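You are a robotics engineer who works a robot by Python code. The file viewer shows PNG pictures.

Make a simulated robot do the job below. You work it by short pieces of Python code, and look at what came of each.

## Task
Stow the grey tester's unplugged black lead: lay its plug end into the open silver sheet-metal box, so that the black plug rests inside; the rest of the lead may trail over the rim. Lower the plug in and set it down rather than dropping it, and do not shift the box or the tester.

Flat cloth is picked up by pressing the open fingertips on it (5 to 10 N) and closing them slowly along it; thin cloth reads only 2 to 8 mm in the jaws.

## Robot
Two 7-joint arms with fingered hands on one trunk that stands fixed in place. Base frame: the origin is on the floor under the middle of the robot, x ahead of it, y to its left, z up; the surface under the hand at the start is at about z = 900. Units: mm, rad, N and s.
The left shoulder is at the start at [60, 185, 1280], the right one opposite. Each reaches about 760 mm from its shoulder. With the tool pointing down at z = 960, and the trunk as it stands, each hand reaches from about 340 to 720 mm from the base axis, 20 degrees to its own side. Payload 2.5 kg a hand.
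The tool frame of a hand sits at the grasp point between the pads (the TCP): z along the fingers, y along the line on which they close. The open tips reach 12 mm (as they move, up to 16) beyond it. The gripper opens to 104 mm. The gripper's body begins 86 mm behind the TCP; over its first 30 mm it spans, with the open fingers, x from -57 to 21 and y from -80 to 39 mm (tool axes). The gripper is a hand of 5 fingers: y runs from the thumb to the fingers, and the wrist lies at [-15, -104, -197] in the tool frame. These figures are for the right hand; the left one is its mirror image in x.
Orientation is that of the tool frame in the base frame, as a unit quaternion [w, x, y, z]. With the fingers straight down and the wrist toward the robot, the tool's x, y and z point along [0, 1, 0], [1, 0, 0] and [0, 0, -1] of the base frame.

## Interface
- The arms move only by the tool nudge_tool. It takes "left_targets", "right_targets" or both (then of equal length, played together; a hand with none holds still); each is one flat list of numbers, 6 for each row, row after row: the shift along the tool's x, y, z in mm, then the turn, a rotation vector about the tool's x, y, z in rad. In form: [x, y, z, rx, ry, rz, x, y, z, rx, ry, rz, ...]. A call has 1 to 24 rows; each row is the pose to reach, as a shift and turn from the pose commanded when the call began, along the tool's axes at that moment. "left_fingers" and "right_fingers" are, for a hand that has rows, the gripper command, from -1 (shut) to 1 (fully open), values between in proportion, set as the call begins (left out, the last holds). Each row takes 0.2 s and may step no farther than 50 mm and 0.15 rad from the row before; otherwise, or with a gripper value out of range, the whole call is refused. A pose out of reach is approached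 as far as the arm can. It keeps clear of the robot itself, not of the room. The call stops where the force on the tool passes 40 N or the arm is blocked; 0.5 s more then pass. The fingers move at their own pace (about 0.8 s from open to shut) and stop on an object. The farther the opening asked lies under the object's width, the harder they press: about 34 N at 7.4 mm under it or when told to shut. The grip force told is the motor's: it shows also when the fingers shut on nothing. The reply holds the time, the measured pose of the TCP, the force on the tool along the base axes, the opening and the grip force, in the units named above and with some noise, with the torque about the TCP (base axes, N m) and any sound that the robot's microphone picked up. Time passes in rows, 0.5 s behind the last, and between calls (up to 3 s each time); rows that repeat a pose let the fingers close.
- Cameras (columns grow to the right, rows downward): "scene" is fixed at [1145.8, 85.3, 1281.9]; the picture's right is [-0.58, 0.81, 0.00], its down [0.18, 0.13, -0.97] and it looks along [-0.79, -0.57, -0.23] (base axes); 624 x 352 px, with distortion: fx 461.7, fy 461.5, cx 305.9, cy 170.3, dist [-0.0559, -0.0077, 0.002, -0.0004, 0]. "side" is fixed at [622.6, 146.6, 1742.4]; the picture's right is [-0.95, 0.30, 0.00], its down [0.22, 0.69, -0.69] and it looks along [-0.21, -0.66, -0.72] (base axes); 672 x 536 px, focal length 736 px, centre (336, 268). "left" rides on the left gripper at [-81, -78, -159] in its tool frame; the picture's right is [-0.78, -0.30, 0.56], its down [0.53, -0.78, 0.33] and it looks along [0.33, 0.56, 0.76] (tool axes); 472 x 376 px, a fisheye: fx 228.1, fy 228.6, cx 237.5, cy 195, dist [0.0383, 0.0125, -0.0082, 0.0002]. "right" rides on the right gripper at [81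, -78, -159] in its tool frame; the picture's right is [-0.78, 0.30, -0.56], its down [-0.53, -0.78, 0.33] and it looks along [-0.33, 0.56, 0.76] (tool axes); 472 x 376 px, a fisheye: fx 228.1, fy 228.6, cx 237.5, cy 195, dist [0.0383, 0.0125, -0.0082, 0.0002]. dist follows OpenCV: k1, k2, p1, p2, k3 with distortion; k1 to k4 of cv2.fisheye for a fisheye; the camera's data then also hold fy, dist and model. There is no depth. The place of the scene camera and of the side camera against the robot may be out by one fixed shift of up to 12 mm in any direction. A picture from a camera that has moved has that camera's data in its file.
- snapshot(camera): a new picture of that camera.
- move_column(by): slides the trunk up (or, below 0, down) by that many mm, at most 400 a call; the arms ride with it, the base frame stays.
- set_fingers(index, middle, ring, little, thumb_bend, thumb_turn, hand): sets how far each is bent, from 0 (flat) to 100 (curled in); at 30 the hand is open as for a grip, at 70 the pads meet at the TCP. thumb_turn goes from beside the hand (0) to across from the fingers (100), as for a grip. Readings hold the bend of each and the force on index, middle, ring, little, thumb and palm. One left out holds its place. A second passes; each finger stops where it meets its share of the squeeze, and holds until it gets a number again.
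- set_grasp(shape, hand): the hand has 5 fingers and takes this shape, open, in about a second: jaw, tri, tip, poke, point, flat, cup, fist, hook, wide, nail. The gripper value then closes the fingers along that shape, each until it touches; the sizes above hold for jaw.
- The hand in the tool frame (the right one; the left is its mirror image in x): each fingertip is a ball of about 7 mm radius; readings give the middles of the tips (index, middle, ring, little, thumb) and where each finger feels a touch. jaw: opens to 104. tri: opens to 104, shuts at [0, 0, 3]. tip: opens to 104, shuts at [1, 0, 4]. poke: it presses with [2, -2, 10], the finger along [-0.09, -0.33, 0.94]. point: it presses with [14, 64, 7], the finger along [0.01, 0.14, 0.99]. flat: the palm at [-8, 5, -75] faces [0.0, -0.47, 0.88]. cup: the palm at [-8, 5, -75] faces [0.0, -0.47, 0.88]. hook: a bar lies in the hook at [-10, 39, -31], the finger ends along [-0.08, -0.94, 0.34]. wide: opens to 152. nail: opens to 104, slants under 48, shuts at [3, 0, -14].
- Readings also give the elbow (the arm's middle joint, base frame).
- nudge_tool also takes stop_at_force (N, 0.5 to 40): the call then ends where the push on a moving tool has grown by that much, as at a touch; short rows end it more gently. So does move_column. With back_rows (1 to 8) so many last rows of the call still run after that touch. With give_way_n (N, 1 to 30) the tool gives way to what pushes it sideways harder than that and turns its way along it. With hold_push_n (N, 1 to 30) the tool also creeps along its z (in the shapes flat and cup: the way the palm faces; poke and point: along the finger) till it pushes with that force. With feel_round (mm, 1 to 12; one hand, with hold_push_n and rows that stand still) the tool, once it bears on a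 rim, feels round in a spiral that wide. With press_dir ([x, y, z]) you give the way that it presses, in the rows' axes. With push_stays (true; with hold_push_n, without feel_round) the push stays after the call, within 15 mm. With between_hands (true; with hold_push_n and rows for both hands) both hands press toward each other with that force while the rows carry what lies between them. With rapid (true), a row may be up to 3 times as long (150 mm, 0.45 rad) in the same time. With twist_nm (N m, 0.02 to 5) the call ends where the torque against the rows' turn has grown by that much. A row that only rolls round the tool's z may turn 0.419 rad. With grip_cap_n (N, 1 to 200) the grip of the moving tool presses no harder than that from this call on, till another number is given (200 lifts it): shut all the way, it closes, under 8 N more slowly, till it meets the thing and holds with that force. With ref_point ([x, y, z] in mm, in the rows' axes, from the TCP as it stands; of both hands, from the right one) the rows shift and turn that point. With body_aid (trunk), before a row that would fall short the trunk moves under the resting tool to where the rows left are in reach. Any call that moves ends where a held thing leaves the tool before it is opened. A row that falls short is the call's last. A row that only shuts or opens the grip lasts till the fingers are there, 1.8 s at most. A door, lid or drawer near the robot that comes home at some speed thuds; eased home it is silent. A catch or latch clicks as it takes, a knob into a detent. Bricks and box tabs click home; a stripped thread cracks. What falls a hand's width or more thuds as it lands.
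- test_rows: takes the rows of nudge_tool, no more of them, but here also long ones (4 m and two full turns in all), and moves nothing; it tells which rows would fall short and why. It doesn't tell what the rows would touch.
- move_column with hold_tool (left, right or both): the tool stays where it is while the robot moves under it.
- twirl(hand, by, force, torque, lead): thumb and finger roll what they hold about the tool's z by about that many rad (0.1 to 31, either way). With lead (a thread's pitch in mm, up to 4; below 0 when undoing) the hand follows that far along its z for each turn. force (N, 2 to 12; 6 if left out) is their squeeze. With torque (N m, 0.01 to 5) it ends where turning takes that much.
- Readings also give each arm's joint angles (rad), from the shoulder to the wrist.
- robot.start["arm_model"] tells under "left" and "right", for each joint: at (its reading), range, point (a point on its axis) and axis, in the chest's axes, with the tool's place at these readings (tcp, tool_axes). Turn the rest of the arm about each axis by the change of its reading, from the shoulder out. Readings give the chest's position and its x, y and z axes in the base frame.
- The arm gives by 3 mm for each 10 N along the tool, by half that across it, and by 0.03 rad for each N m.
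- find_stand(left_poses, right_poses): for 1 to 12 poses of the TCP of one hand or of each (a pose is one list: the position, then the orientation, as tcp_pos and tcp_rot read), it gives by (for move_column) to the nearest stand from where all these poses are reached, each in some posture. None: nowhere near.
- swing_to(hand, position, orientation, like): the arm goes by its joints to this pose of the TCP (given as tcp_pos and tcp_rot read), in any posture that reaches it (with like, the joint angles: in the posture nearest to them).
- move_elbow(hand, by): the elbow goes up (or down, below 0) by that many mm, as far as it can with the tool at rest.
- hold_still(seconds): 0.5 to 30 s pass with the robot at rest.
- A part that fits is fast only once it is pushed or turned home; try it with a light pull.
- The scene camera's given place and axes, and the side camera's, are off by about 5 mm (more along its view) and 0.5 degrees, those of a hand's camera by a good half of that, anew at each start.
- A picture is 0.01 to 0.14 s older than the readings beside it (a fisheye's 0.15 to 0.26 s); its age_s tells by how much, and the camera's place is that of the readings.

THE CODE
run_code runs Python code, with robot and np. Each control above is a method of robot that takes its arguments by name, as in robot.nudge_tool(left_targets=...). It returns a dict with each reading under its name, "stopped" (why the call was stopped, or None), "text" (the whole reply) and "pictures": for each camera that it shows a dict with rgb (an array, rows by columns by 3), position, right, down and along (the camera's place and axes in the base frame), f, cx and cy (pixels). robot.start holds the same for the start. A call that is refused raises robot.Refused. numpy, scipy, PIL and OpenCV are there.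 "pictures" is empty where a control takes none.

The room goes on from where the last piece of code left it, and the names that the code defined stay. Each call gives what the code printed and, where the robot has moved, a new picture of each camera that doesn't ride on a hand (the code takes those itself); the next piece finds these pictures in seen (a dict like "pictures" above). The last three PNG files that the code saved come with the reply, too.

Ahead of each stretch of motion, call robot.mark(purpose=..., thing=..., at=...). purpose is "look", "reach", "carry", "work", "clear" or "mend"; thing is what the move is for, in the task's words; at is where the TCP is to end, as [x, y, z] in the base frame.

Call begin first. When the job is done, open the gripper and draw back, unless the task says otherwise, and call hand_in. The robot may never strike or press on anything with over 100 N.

Request:
begin()

```text
The code runs in /workdir/runs/start0.
time_s: 0.0
left_tcp_pos: [541.4, -32.9, 1287.2]
left_tcp_rot: [0.0, 0.707, 0.707, -0.001]
left_force: [0.5, 0.6, -0.8]
left_torque: [-0.02, 0.02, 0.01]
left_opening: 103.7
left_grip_force: 0.0
left_shape: jaw
left_bend: [30.0, 30.0, 30.0, 30.0, 30.0, 97.0]
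left_finger forces: [0.0, 0.0, 0.1, 0.0, 0.1, 0.0]
left_fingertips: [[-5.3, 57.8, 3.7], [11.2, 58.6, 4.3], [27.2, 59.9, 0.2], [42.9, 57.6, -19.1], [0.9, -59.6, 2.0]]
left_joint angles: [2.004, 0.082, -1.456, 1.08, -1.805, 1.555, -2.154]
left_elbow: [307.4, 187.3, 1394.9]
right_tcp_pos: [308.3, -404.0, 1208.4]
right_tcp_rot: [-0.001, 0.707, 0.707, 0.0]
right_force: [-0.2, -0.1, -0.9]
right_torque: [0.0, -0.02, 0.03]
right_opening: 103.5
right_grip_force: 0.0
right_shape: jaw
right_bend: [30.0, 30.0, 30.0, 30.0, 30.0, 97.0]
right_finger forces: [0.0, 0.1, 0.0, 0.0, 0.0, 0.1]
right_fingertips: [[6.4, 58.3, 3.6], [-10.6, 59.2, 3.8], [-27.2, 59.2, 0.3], [-42.7, 56.6, -18.9], [-0.5, -58.8, 1.7]]
right_joint angles: [-0.164, 1.175, 1.075, 2.089, 1.44, -1.894, 0.173]
right_elbow: [56.3, -440.8, 1190.7]
trunk travel left (down, up): [-675.0, 265.0]
chest position: [-0.2, 0.2, 1281.2]
chest axes: [[1.0, 0.0, 0.0], [0.0, 1.0, 0.0], [0.0, 0.0, 1.0]]
at 0 s; pictures: scene, side
```

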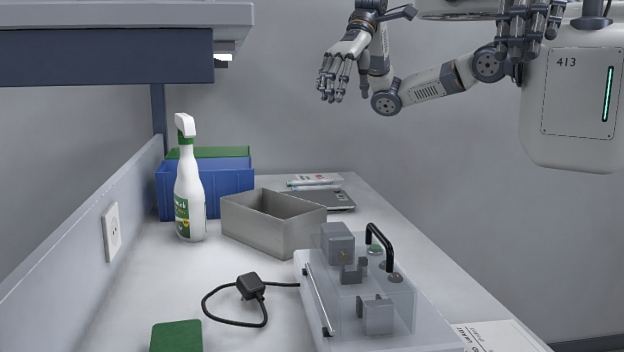

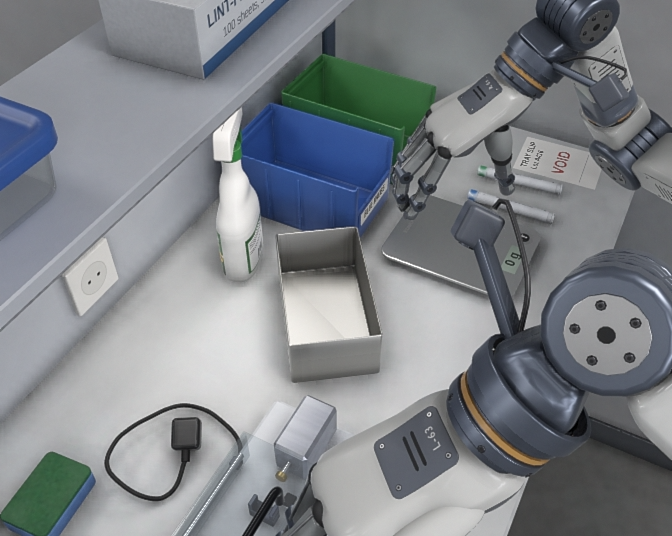

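```python
import numpy as np, cv2
from PIL import Image
print(robot.start.keys())
P={}
for c in ['scene','side','left','right']:
    r=robot.snapshot(camera=c)
    p=r['pictures'][c]; P[c]=p
    print(c,{k:v for k,v in p.items() if k!='rgb'})
def up(a,s): return cv2.resize(a,None,fx=s,fy=s,interpolation=cv2.INTER_CUBIC)
Image.fromarray(up(P['scene']['rgb'],2.5)).save('scene.png')
Image.fromarray(up(P['side']['rgb'],2)).save('side.png')
Image.fromarray(np.hstack([up(P['left']['rgb'],2),up(P['right']['rgb'],2)])).save('hands.png')
print(robot.start['arm_model'])
```

```text
dict_keys(['stopped', 'text', 'time_s', 'left_tcp_pos', 'left_tcp_rot', 'left_force', 'left_torque', 'left_opening', 'left_grip_force', 'left_shape', 'left_bend', 'left_finger forces', 'left_fingertips', 'left_joint angles', 'left_elbow', 'right_tcp_pos', 'right_tcp_rot', 'right_force', 'right_torque', 'right_opening', 'right_grip_force', 'right_shape', 'right_bend', 'right_finger forces', 'right_fingertips', 'right_joint angles', 'right_elbow', 'trunk travel left (down, up)', 'chest position', 'chest axes', 'pictures', 'arm_model'])
scene {'position': array([1145.8,   85.3, 1281.9]), 'right': array([-0.5808,  0.814 ,  0.    ]), 'down': array([ 0.1831,  0.1307, -0.9744]), 'along': array([-0.7932, -0.5659, -0.225 ]), 'f': 461.7, 'cx': 305.9, 'cy': 170.3, 'fy': 461.5, 'dist': array([-0.0559, -0.0077,  0.002 , -0.0004,  0.    ]), 'model': 'radial', 'age_s': 0.051}
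side {'position': array([ 622.6,  146.6, 1742.4]), 'right': array([-0.9528,  0.3037,  0.    ]), 'down': array([ 0.2184,  0.685 , -0.695 ]), 'along': array([-0.2111, -0.6622, -0.719 ]), 'f': 736.3, 'cx': 336.0, 'cy': 268.0, 'age_s': 0.034}
left {'position': array([ 464.3, -114.4, 1447. ]), 'right': array([-0.2957, -0.7761, -0.557 ]), 'down': array([-0.7775,  0.5342, -0.3318]), 'along': array([ 0.555 ,  0.335 , -0.7615]), 'f': 228.1, 'cx': 237.5, 'cy': 195.0, 'fy': 228.6, 'dist': array([ 0.0383,  0.0125, -0.0082,  0.0002]), 'model': 'fisheye', 'age_s': 0.168}
right {'position': array([ 229.8, -320.8, 1365.9]), 'right': array([ 0.2959, -0.7767,  0.5561]), 'down': array([-0.7773, -0.5342, -0.3323]), 'along': array([ 0.5551, -0.3339, -0.7618]), 'f': 228.1, 'cx': 237.5, 'cy': 195.0, 'fy': 228.6, 'dist': array([ 0.0383,  0.0125, -0.0082,  0.0002]), 'model': 'fisheye', 'age_s': 0.245}
{'left': {'at': [2.00277, 0.08255, -1.45595, 1.08071, -1.80432, 1.55474, -2.15374], 'range': [[-1.15192, 2.96706], [-0.40143, 2.56563], [-2.56563, 2.56563], [0.03491, 2.51327], [-2.86234, 2.86234], [-2.00713, 2.00713], [-3.00197, 3.00197]], 'point': [[60.0, 126.2, 0.0], [60.0, 185.0, 0.0], [133.3, 191.7, 33.8], [304.9, 187.5, 115.4], [358.0, 128.8, 148.0], [437.4, -18.8, 204.3], [470.5, -18.8, 160.4]], 'axis': [[0.0, -1.0, 0.0], [-0.4187, 0.0, 0.9081], [-0.905, -0.0825, -0.4173], [0.4245, -0.1142, -0.8982], [-0.4493, 0.8347, -0.3185], [0.6665, 0.5506, 0.5026], [-0.6021, -0.0001, 0.7985]], 'slides': [False, False, False, False, False, False, False], 'tcp': [541.9, -33.8, 7.1], 'tool_axes': [[-0.0001, 1.0, 0.0], [1.0, 0.0001, 0.0003], [0.0003, 0.0, -1.0]]}, 'right': {'at': [-0.16441, 1.17548, 1.0746, 2.08933, 1.43955, -1.89438, 0.17314], 'range': [[-1.15192, 2.96706], [-0.40143, 2.56563], [-2.56563,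 2.56563], [0.03491, 2.51327], [-2.86234, 2.86234], [-2.00713, 2.00713], [-3.00197, 3.00197]], 'point': [[60.0, -126.2, 0.0], [60.0, -185.0, 0.0], [54.9, -259.8, -30.8], [55.0, -441.0, -88.1], [106.1, -446.8, -19.7], [204.1, -417.9, 124.6], [237.2, -417.9, 80.6]], 'axis': [[0.0, -1.0, 0.0], [-0.9865, 0.0, 0.1638], [-0.0631, -0.9229, -0.3799], [-0.7955, -0.1834, 0.5775], [0.5547, 0.1632, 0.8159], [0.1377, -0.9851, 0.1035], [0.6017, 0.0002, -0.7987]], 'slides': [False, False, False, False, False, False, False], 'tcp': [308.5, -402.9, -72.7], 'tool_axes': [[-0.0001, 1.0, 0.0002], [1.0, 0.0001, -0.0001], [-0.0001, 0.0002, -1.0]]}}
at 0 s; pictures: scene.png, side.png, hands.png
```

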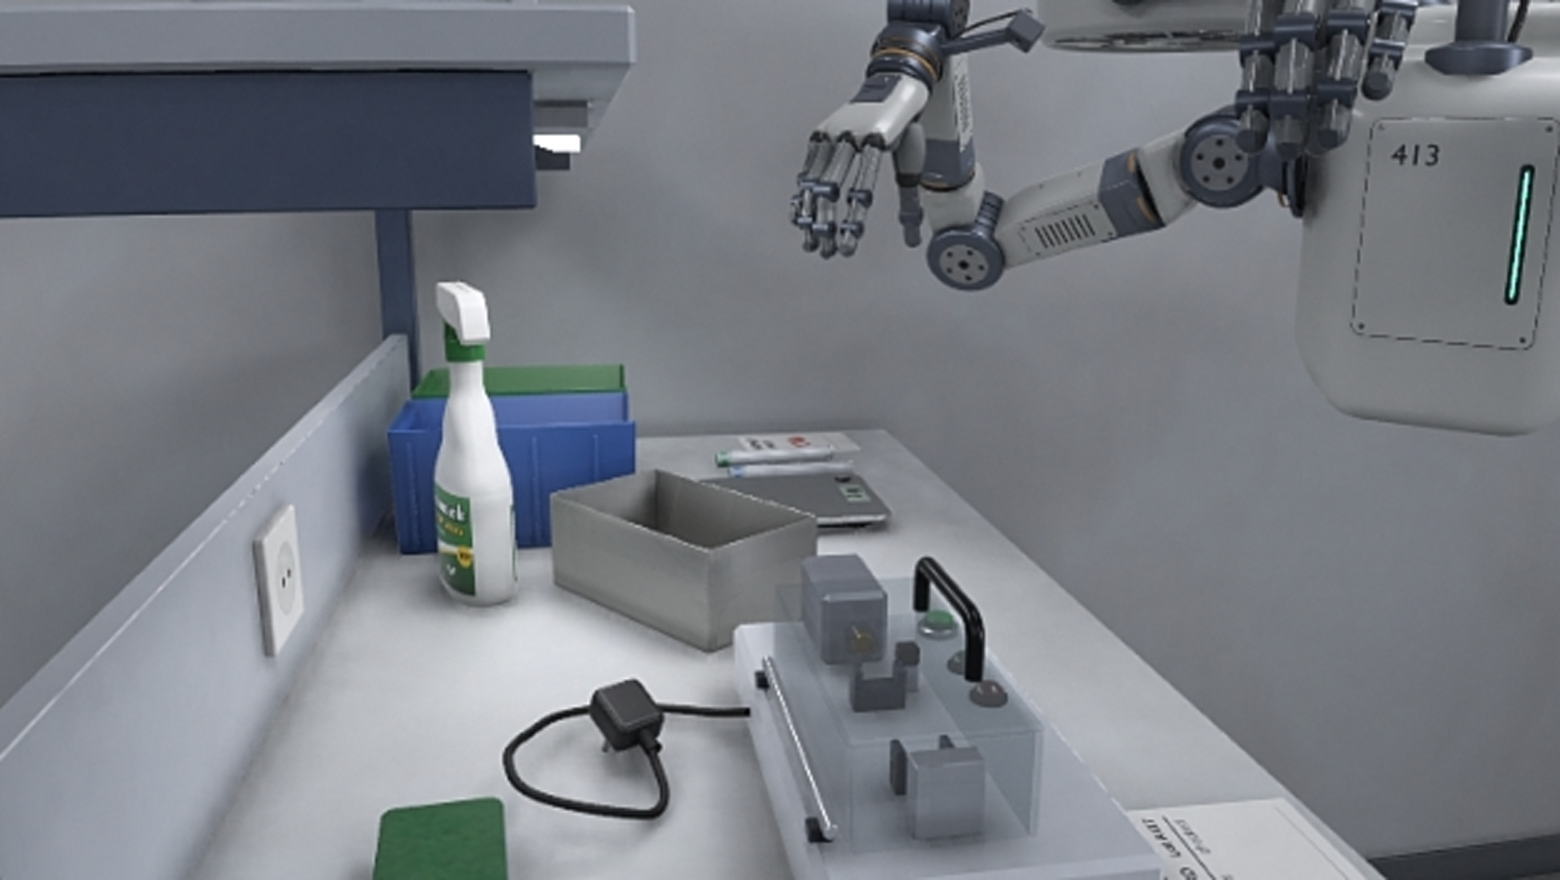

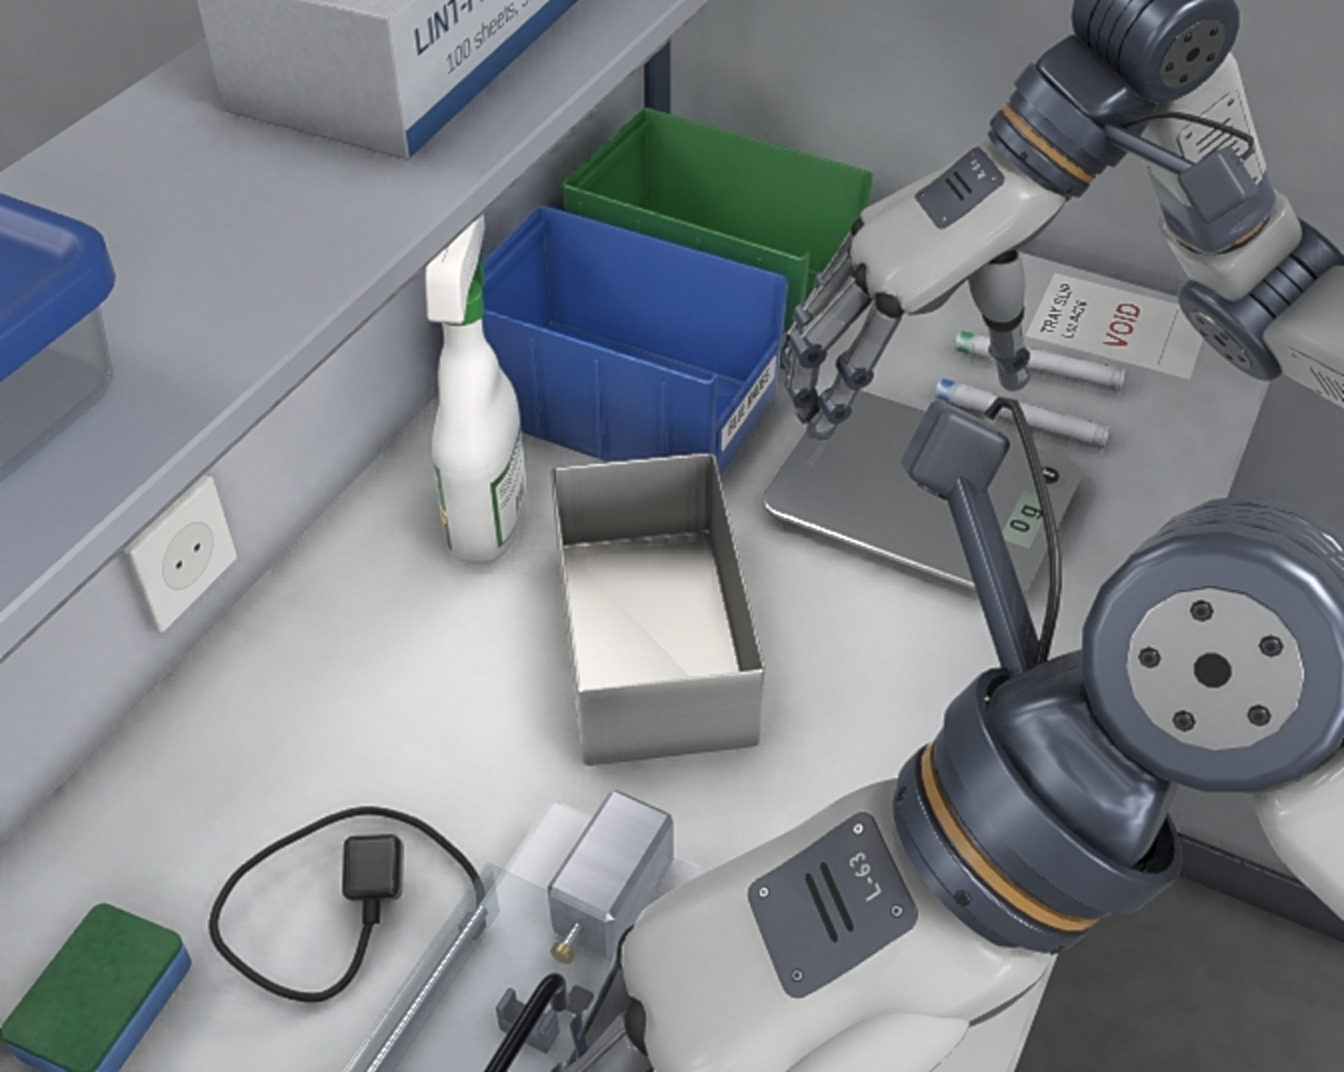

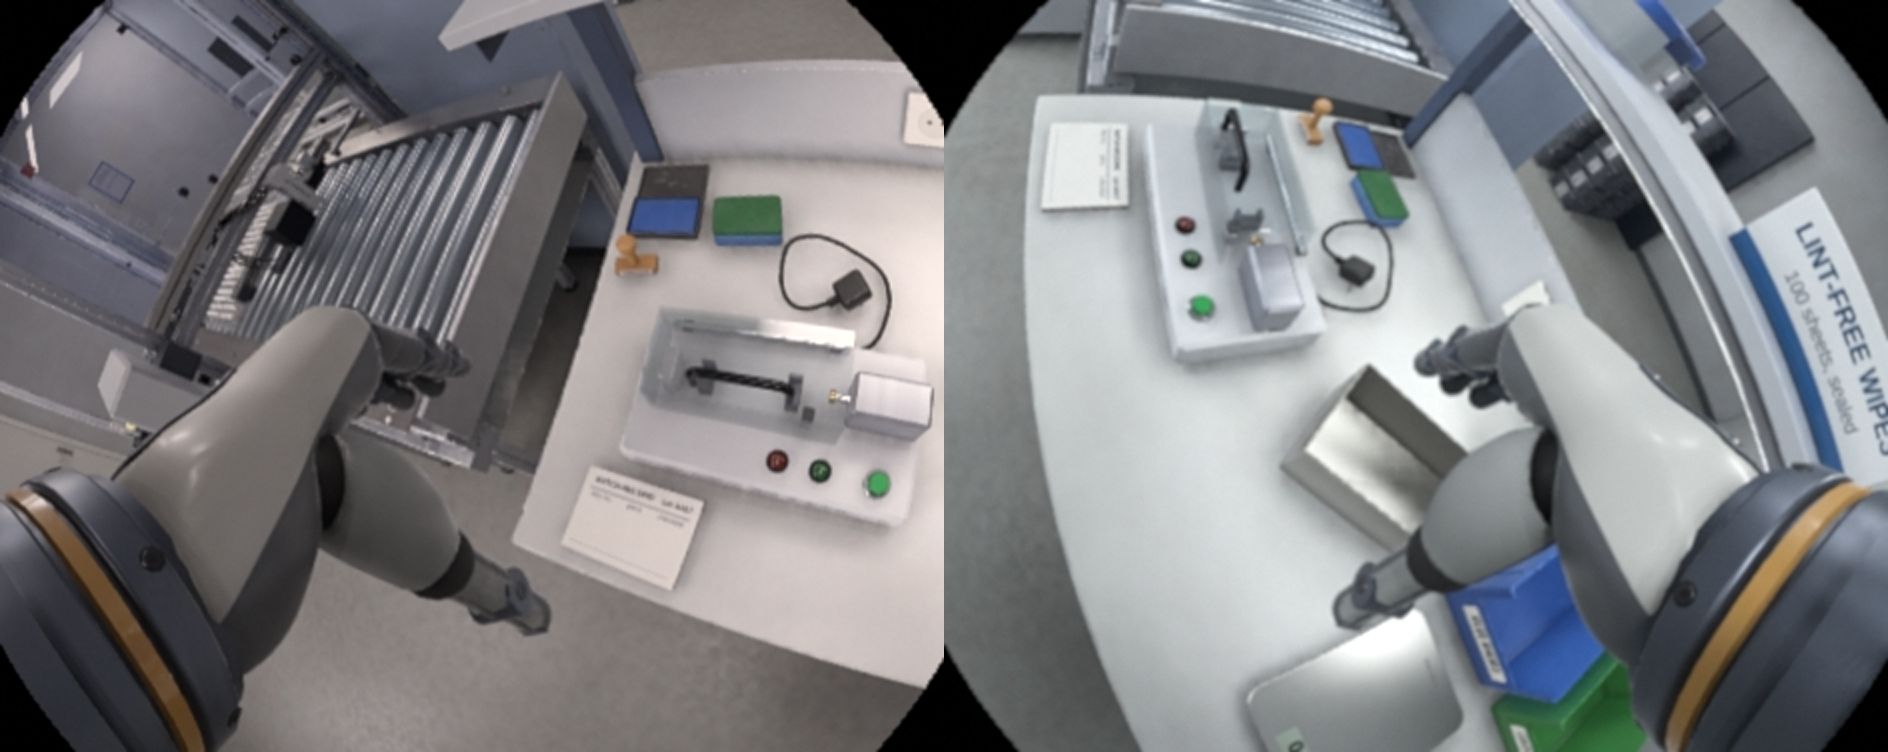

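```python
def ray(p,u,v):
    K=np.array([[p['f'],0,p['cx']],[0,p.get('fy',p['f']),p['cy']],[0,0,1.]])
    pt=np.array([[[u,v]]],float)
    if p.get('model')=='fisheye':
        x,y=cv2.fisheye.undistortPoints(pt,K,np.array(p['dist'],float))[0,0]
    elif 'dist' in p:
        x,y=cv2.undistortPoints(pt,K,np.array(p['dist'],float))[0,0]
    else:
        x,y=(u-p['cx'])/p['f'],(v-p['cy'])/p['f']
    d=x*np.array(p['right'])+y*np.array(p['down'])+np.array(p['along'])
    return np.array(p['position'],float),d/np.linalg.norm(d)
def proj(p,X):
    X=np.atleast_2d(np.array(X,float))-p['position']
    C=np.stack([X@p['right'],X@p['down'],X@p['along']],1)
    K=np.array([[p['f'],0,p['cx']],[0,p.get('fy',p['f']),p['cy']],[0,0,1.]])
    if p.get('model')=='fisheye':
        r=np.hypot(C[:,0],C[:,1]); th=np.arctan2(r,C[:,2]); k=p['dist']
        td=th*(1+k[0]*th**2+k[1]*th**4+k[2]*th**6+k[3]*th**8)
        return np.stack([K[0,0]*td*C[:,0]/r+K[0,2],K[1,1]*td*C[:,1]/r+K[1,2]],1)
    return cv2.projectPoints(C,np.zeros(3),np.zeros(3),K,np.array(p.get('dist',np.zeros(5)),float))[0][:,0]
def onz(p,u,v,z):
    o,d=ray(p,u,v); return o+d*(z-o[2])/d[2]
def tri(obs):
    A=np.zeros((3,3));b=np.zeros(3);R=[]
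    for p,u,v in obs:
        o,d=ray(p,u,v);M=np.eye(3)-np.outer(d,d);A+=M;b+=M@o;R.append((o,M))
    X=np.linalg.solve(A,b)
    return X.round(1),[round(float(np.linalg.norm(M@(X-o))),1) for o,M in R]
def crop(p,x0,y0,x1,y1,s,step=10,pts=None,gamma=1.0):
    a=p['rgb'][y0:y1,x0:x1]
    a=(255*(a/255.)**gamma).astype(np.uint8)
    a=np.ascontiguousarray(cv2.resize(a,None,fx=s,fy=s,interpolation=cv2.INTER_CUBIC))
    for x in range((x0//step+1)*step,x1,step):
        X=int((x-x0+.5)*s); cv2.line(a,(X,0),(X,8),(255,0,0),1); cv2.putText(a,str(x),(X-12,20),0,0.4,(255,0,0),1)
    for y in range((y0//step+1)*step,y1,step):
        Y=int((y-y0+.5)*s); cv2.line(a,(0,Y),(8,Y),(255,0,0),1); cv2.putText(a,str(y),(10,Y+4),0,0.4,(255,0,0),1)
    if pts is not None:
        for q in proj(p,pts):
            cv2.circle(a,(int((q[0]-x0+.5)*s),int((q[1]-y0+.5)*s)),3,(255,255,0),-1)
    return a
Image.fromarray(crop(P['scene'],190,250,320,340,10,gamma=.7)).save('a.png')
Image.fromarray(crop(P['side'],95,390,265,515,8,gamma=.7)).save('b.png')
Image.fromarray(np.hstack([crop(P['left'],380,105,460,185,10,gamma=.7),crop(P['right'],170,95,250,175,10,gamma=.7)])).save('c.png')
```

```text
at 0 s; pictures: a.png, b.png, c.png
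```

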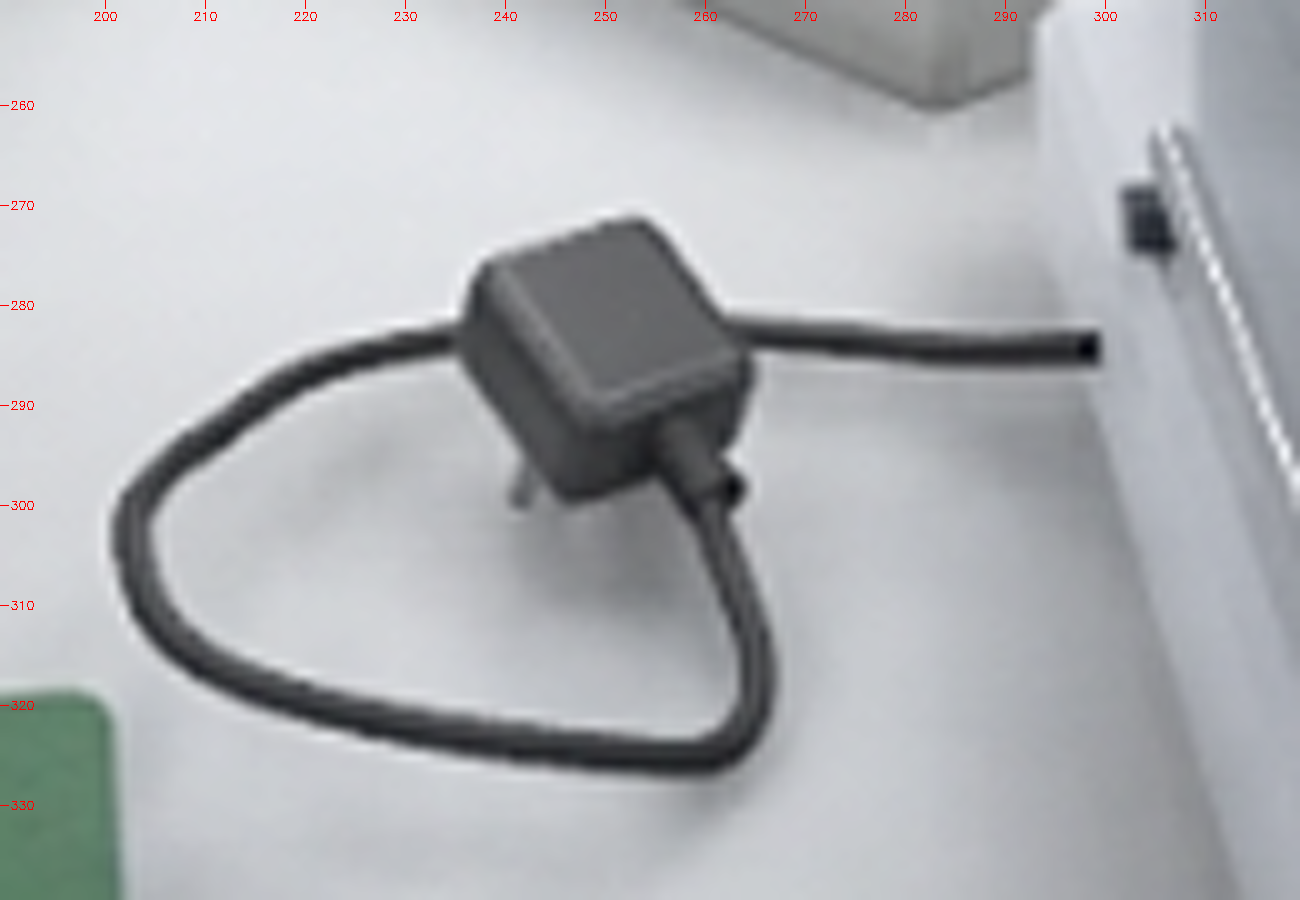

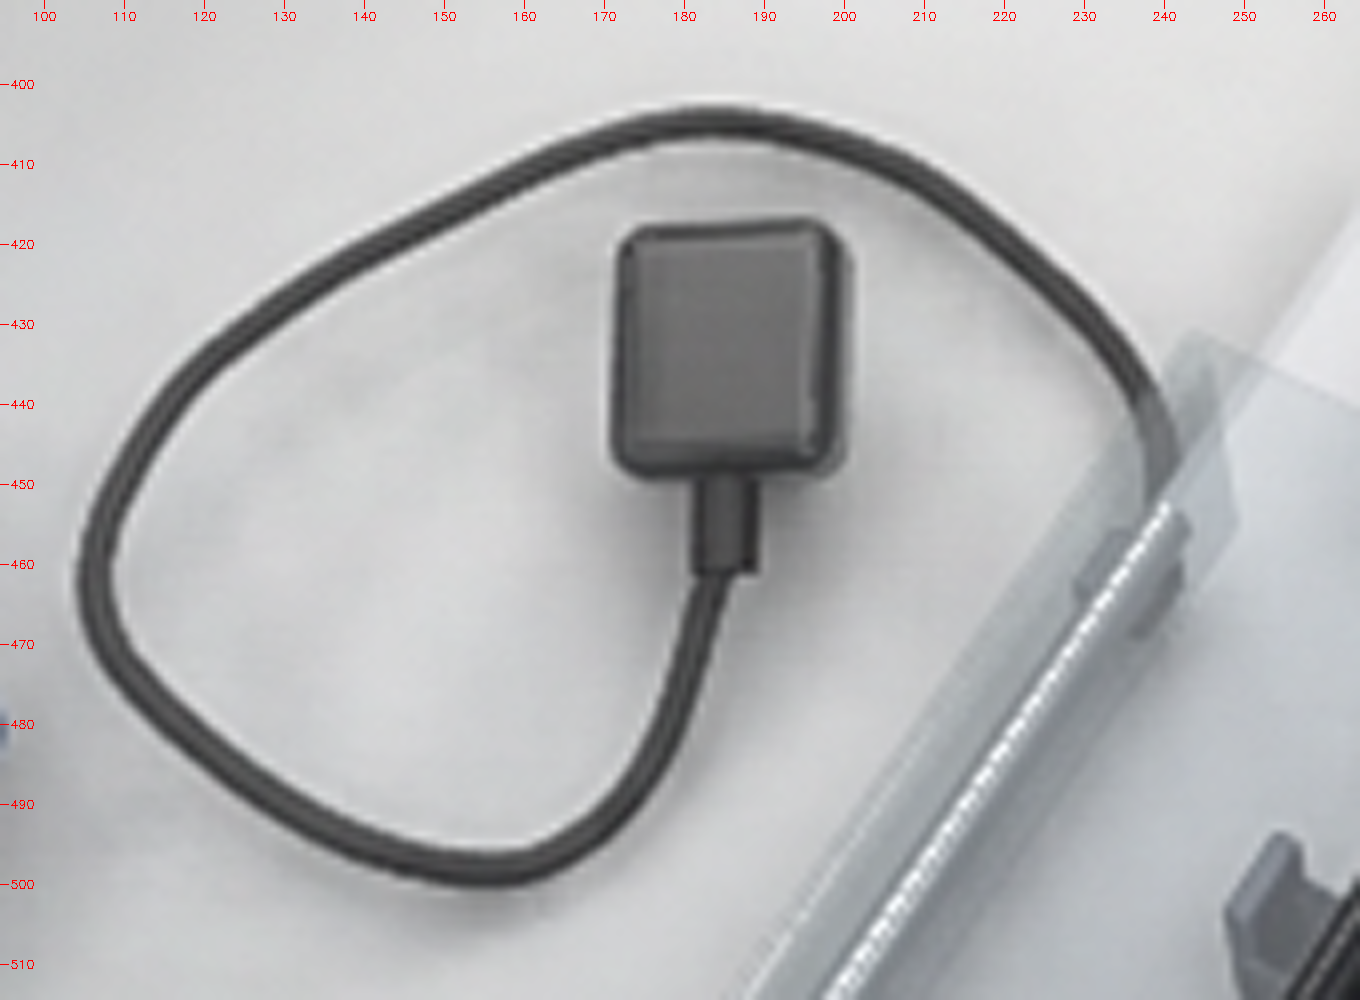

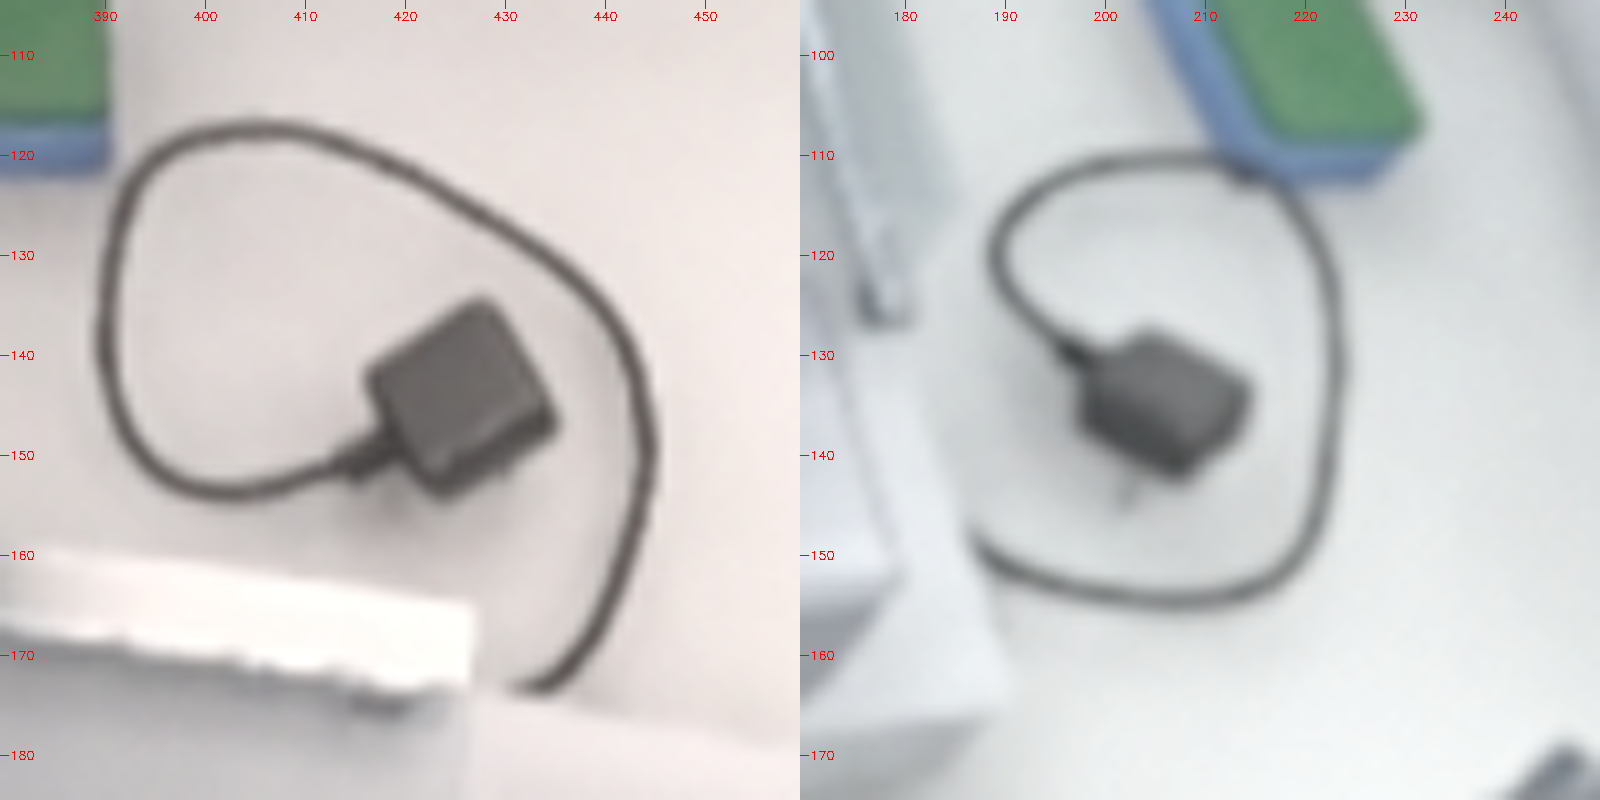

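```python
S,D,L,R=P['scene'],P['side'],P['left'],P['right']
print('plug top centre',tri([(S,251,280.5),(D,185,431.5),(L,425.5,143),(R,206.5,133.5)]))
print(' S+D',tri([(S,251,280.5),(D,185,431.5)]),' L+R',tri([(L,425.5,143),(R,206.5,133.5)]))
print('relief end',tri([(S,261.5,298.5),(D,185,461),(L,413.5,151),(R,195.5,129)]))
print('corners')
print(tri([(S,238.5,276),(D,174,419),(L,427.5,135)]))
print(tri([(S,253.5,271.5),(D,196,418),(L,434,145)]))
print(tri([(S,263.5,285),(D,195.5,445),(L,423,151.5)]))
print(tri([(S,249,290),(D,173.5,445),(L,417,142)]))
print('pin tip',tri([(S,241.5,300),(R,202,145.5)]))
Image.fromarray(crop(S,205,175,345,275,10,gamma=.9)).save('a.png')
Image.fromarray(crop(D,255,210,405,400,7)).save('b.png')
Image.fromarray(crop(R,100,120,300,300,6)).save('c.png')
```

```text
plug top centre (array([ 650.2, -370.9,  945.6]), [4.6, 4.6, 2.1, 9.6])
 S+D (array([ 652.4, -373. ,  949.5]), [0.0, 0.0])  L+R (array([ 651.6, -369.1,  938.3]), [5.0, 5.0])
relief end (array([ 658.2, -342. ,  927. ]), [4.9, 4.3, 2.6, 10.0])
corners
(array([ 662.3, -387.8,  956. ]), [1.9, 2.3, 4.0])
(array([ 635. , -381.8,  955. ]), [1.2, 2.4, 3.6])
(array([ 642.5, -354.4,  942.1]), [1.4, 1.2, 2.4])
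(array([ 669. , -360.5,  943.1]), [1.5, 1.8, 3.3])
pin tip (array([ 646.2, -386.4,  901.9]), [12.5, 12.5])
at 0 s; pictures: a.png, b.png, c.png
```

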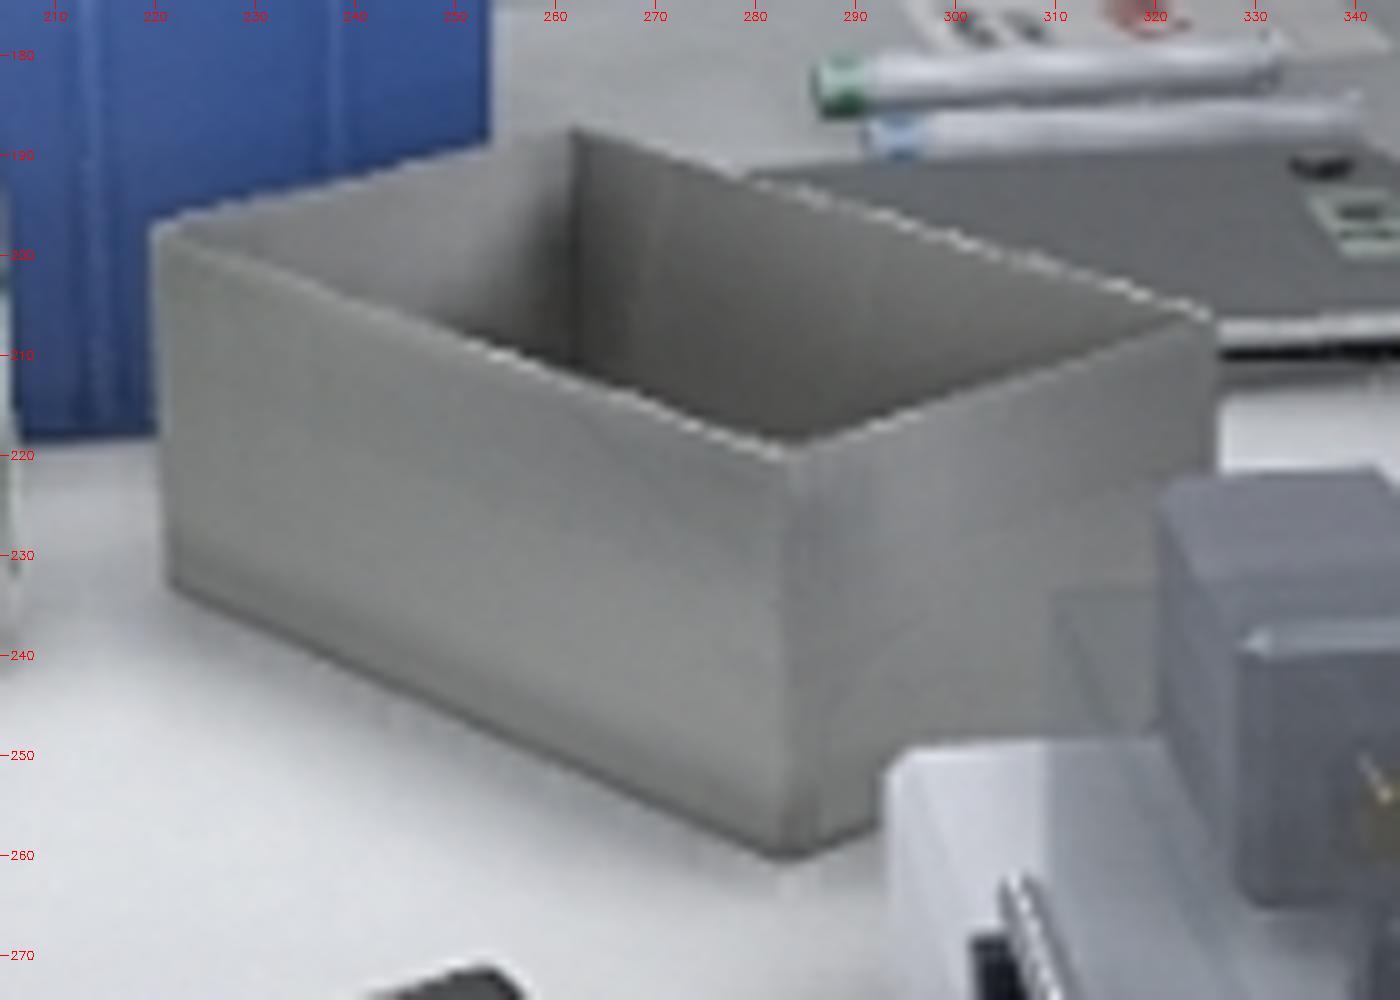

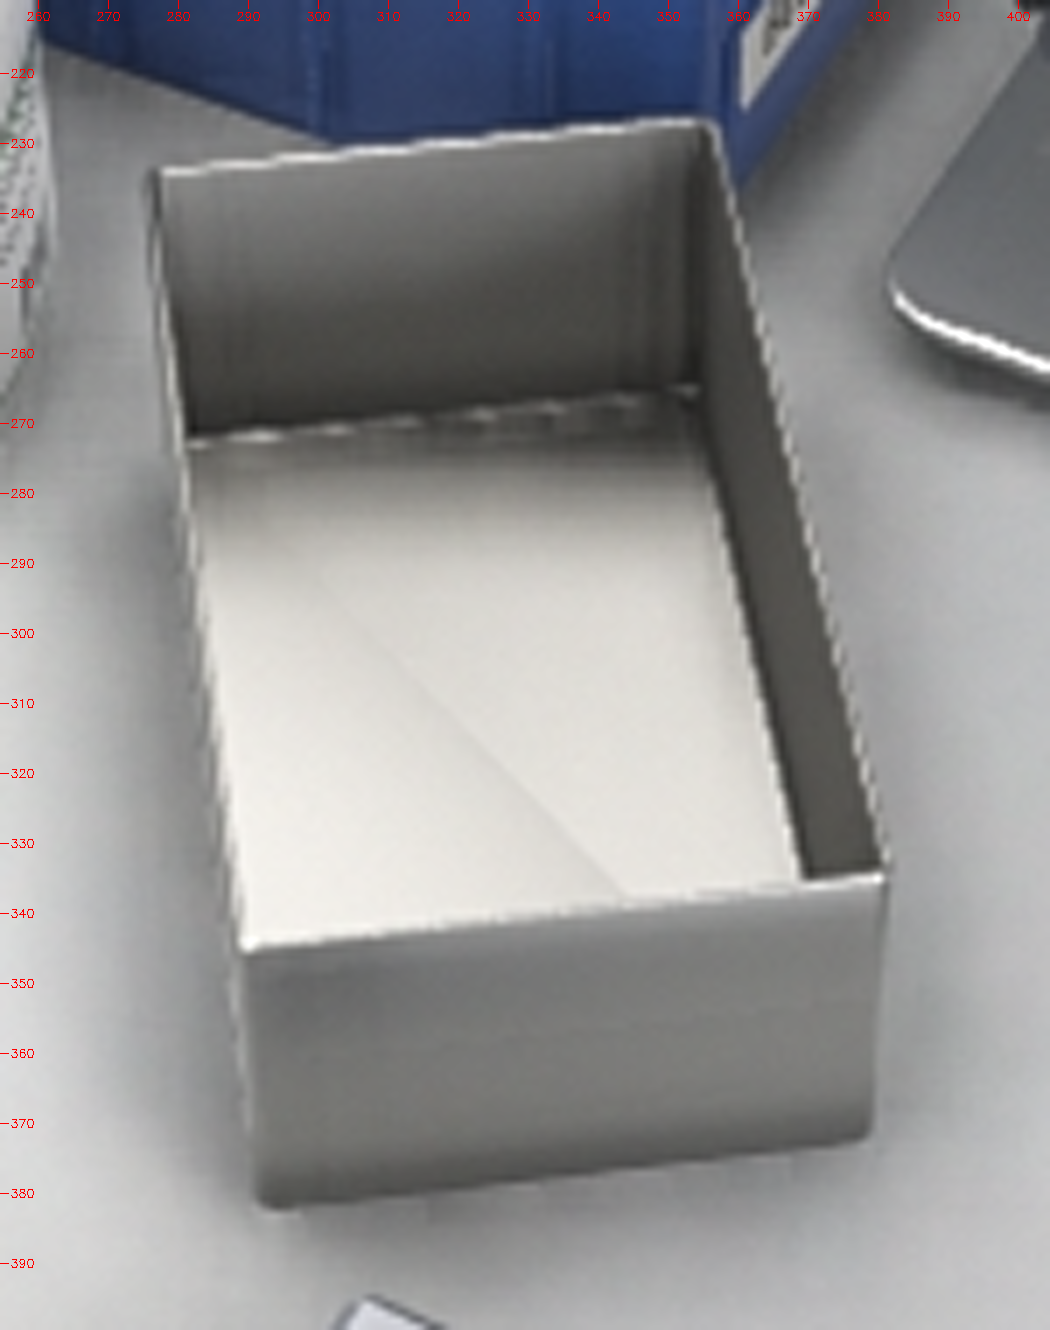

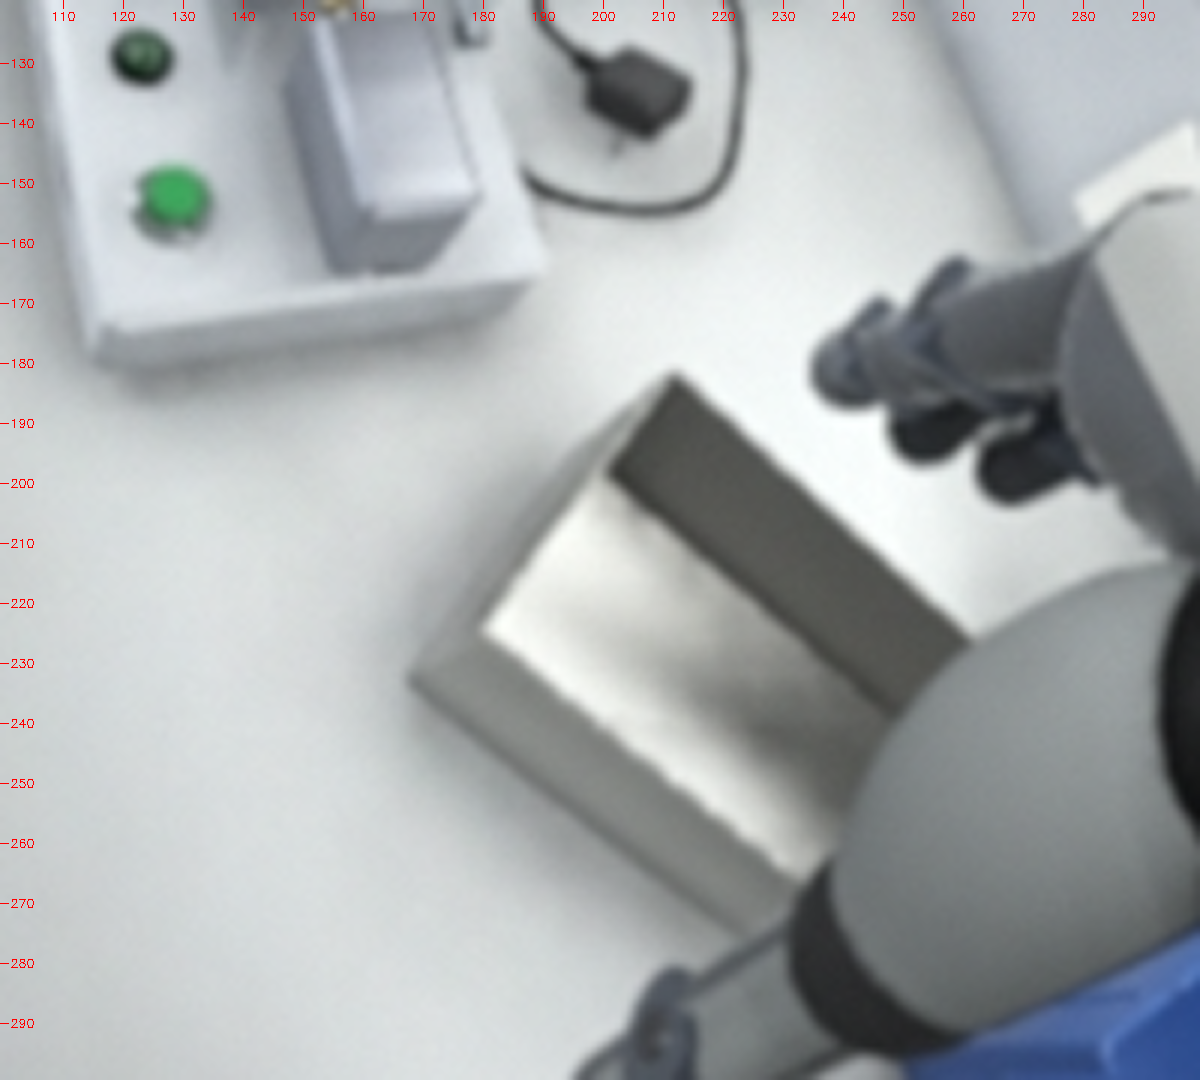

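```python
from scipy.spatial.transform import Rotation as Rot
def RM(q): return Rot.from_quat([q[1],q[2],q[3],q[0]]).as_matrix()
def Q(M):
    q=Rot.from_matrix(M).as_quat(); return [float(q[3]),float(q[0]),float(q[1]),float(q[2])]
print('rim A (near, +x)',tri([(S,283.5,220.3),(D,289.5,344.7)]),tri([(S,283.5,220.3),(D,289.5,344.7),(R,212,181.5)]))
print('rim B (near, -x)',tri([(S,326,206.3),(D,381,334.7)]),tri([(S,326,206.3),(D,381,334.7),(R,167.5,232.5)]))
print('rim C (far, -x)',tri([(S,262,187.3),(D,356,227)]))
print('rim D (far, +x)',tri([(S,219.8,197.3),(D,276,234.3)]))
print('bottom A',tri([(S,283.3,260.7),(D,291.5,382.5)]))
print('bottle nozzle',tri([(S,178,115),(D,221,132)]), 'base',onz(D,240,268,900))
st=robot.start
tips={}
for h in ['left','right']:
    tips[h]=np.array(st[h+'_tcp_pos'])+np.array(st[h+'_fingertips'])@RM(st[h+'_tcp_rot']).T
print(tips)
Image.fromarray(np.hstack([crop(S,305,40,385,115,10,pts=tips['right']),crop(S,485,0,565,75,10,pts=tips['left'])])).save('a.png')
Image.fromarray(crop(D,380,140,530,230,9,pts=tips['right'])).save('b.png')
Image.fromarray(np.hstack([crop(L,160,140,300,330,5,pts=tips['left']),crop(R,180,140,320,330,5,pts=tips['right'])])).save('c.png')
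```

```text
rim A (near, +x) (array([ 501.5, -427.1,  996.5]), [1.1, 1.1]) (array([ 498.7, -426.1,  993.4]), [2.4, 4.7, 6.9])
rim B (near, -x) (array([ 384.7, -407.4,  997.1]), [0.3, 0.3]) (array([ 371.4, -405.4,  987.9]), [10.3, 13.6, 22.6])
rim C (far, -x) (array([ 349.9, -610.1,  998.1]), [0.4, 0.4])
rim D (far, +x) (array([ 467. , -630.7,  998.1]), [0.6, 0.6])
bottom A (array([ 502.9, -427. ,  915. ]), [0.5, 0.5])
bottle nozzle (array([ 527.8, -668.6, 1175.4]), [8.7, 8.7]) base [ 520.81795684 -675.64438311  900.        ]
{'left': array([[ 599.19471411,  -38.20528589, 1283.42575005],
       [ 599.99384815,  -21.70615185, 1282.80128169],
       [ 601.29962999,   -5.70037001, 1286.87680392],
       [ 599.026915  ,   10.026915  , 1306.157812  ],
       [ 481.79722987,  -32.00277013, 1285.28303079]]), 'right': array([[ 366.59485615, -397.59485615, 1204.72659851],
       [ 367.49455536, -414.59455536, 1204.50128069],
       [ 367.49948925, -431.19948925, 1207.97779422],
       [ 364.92663332, -446.72663332, 1227.15950971],
       [ 249.49765379, -404.49765379, 1206.78246442]])}
at 0 s; pictures: a.png, b.png, c.png
```

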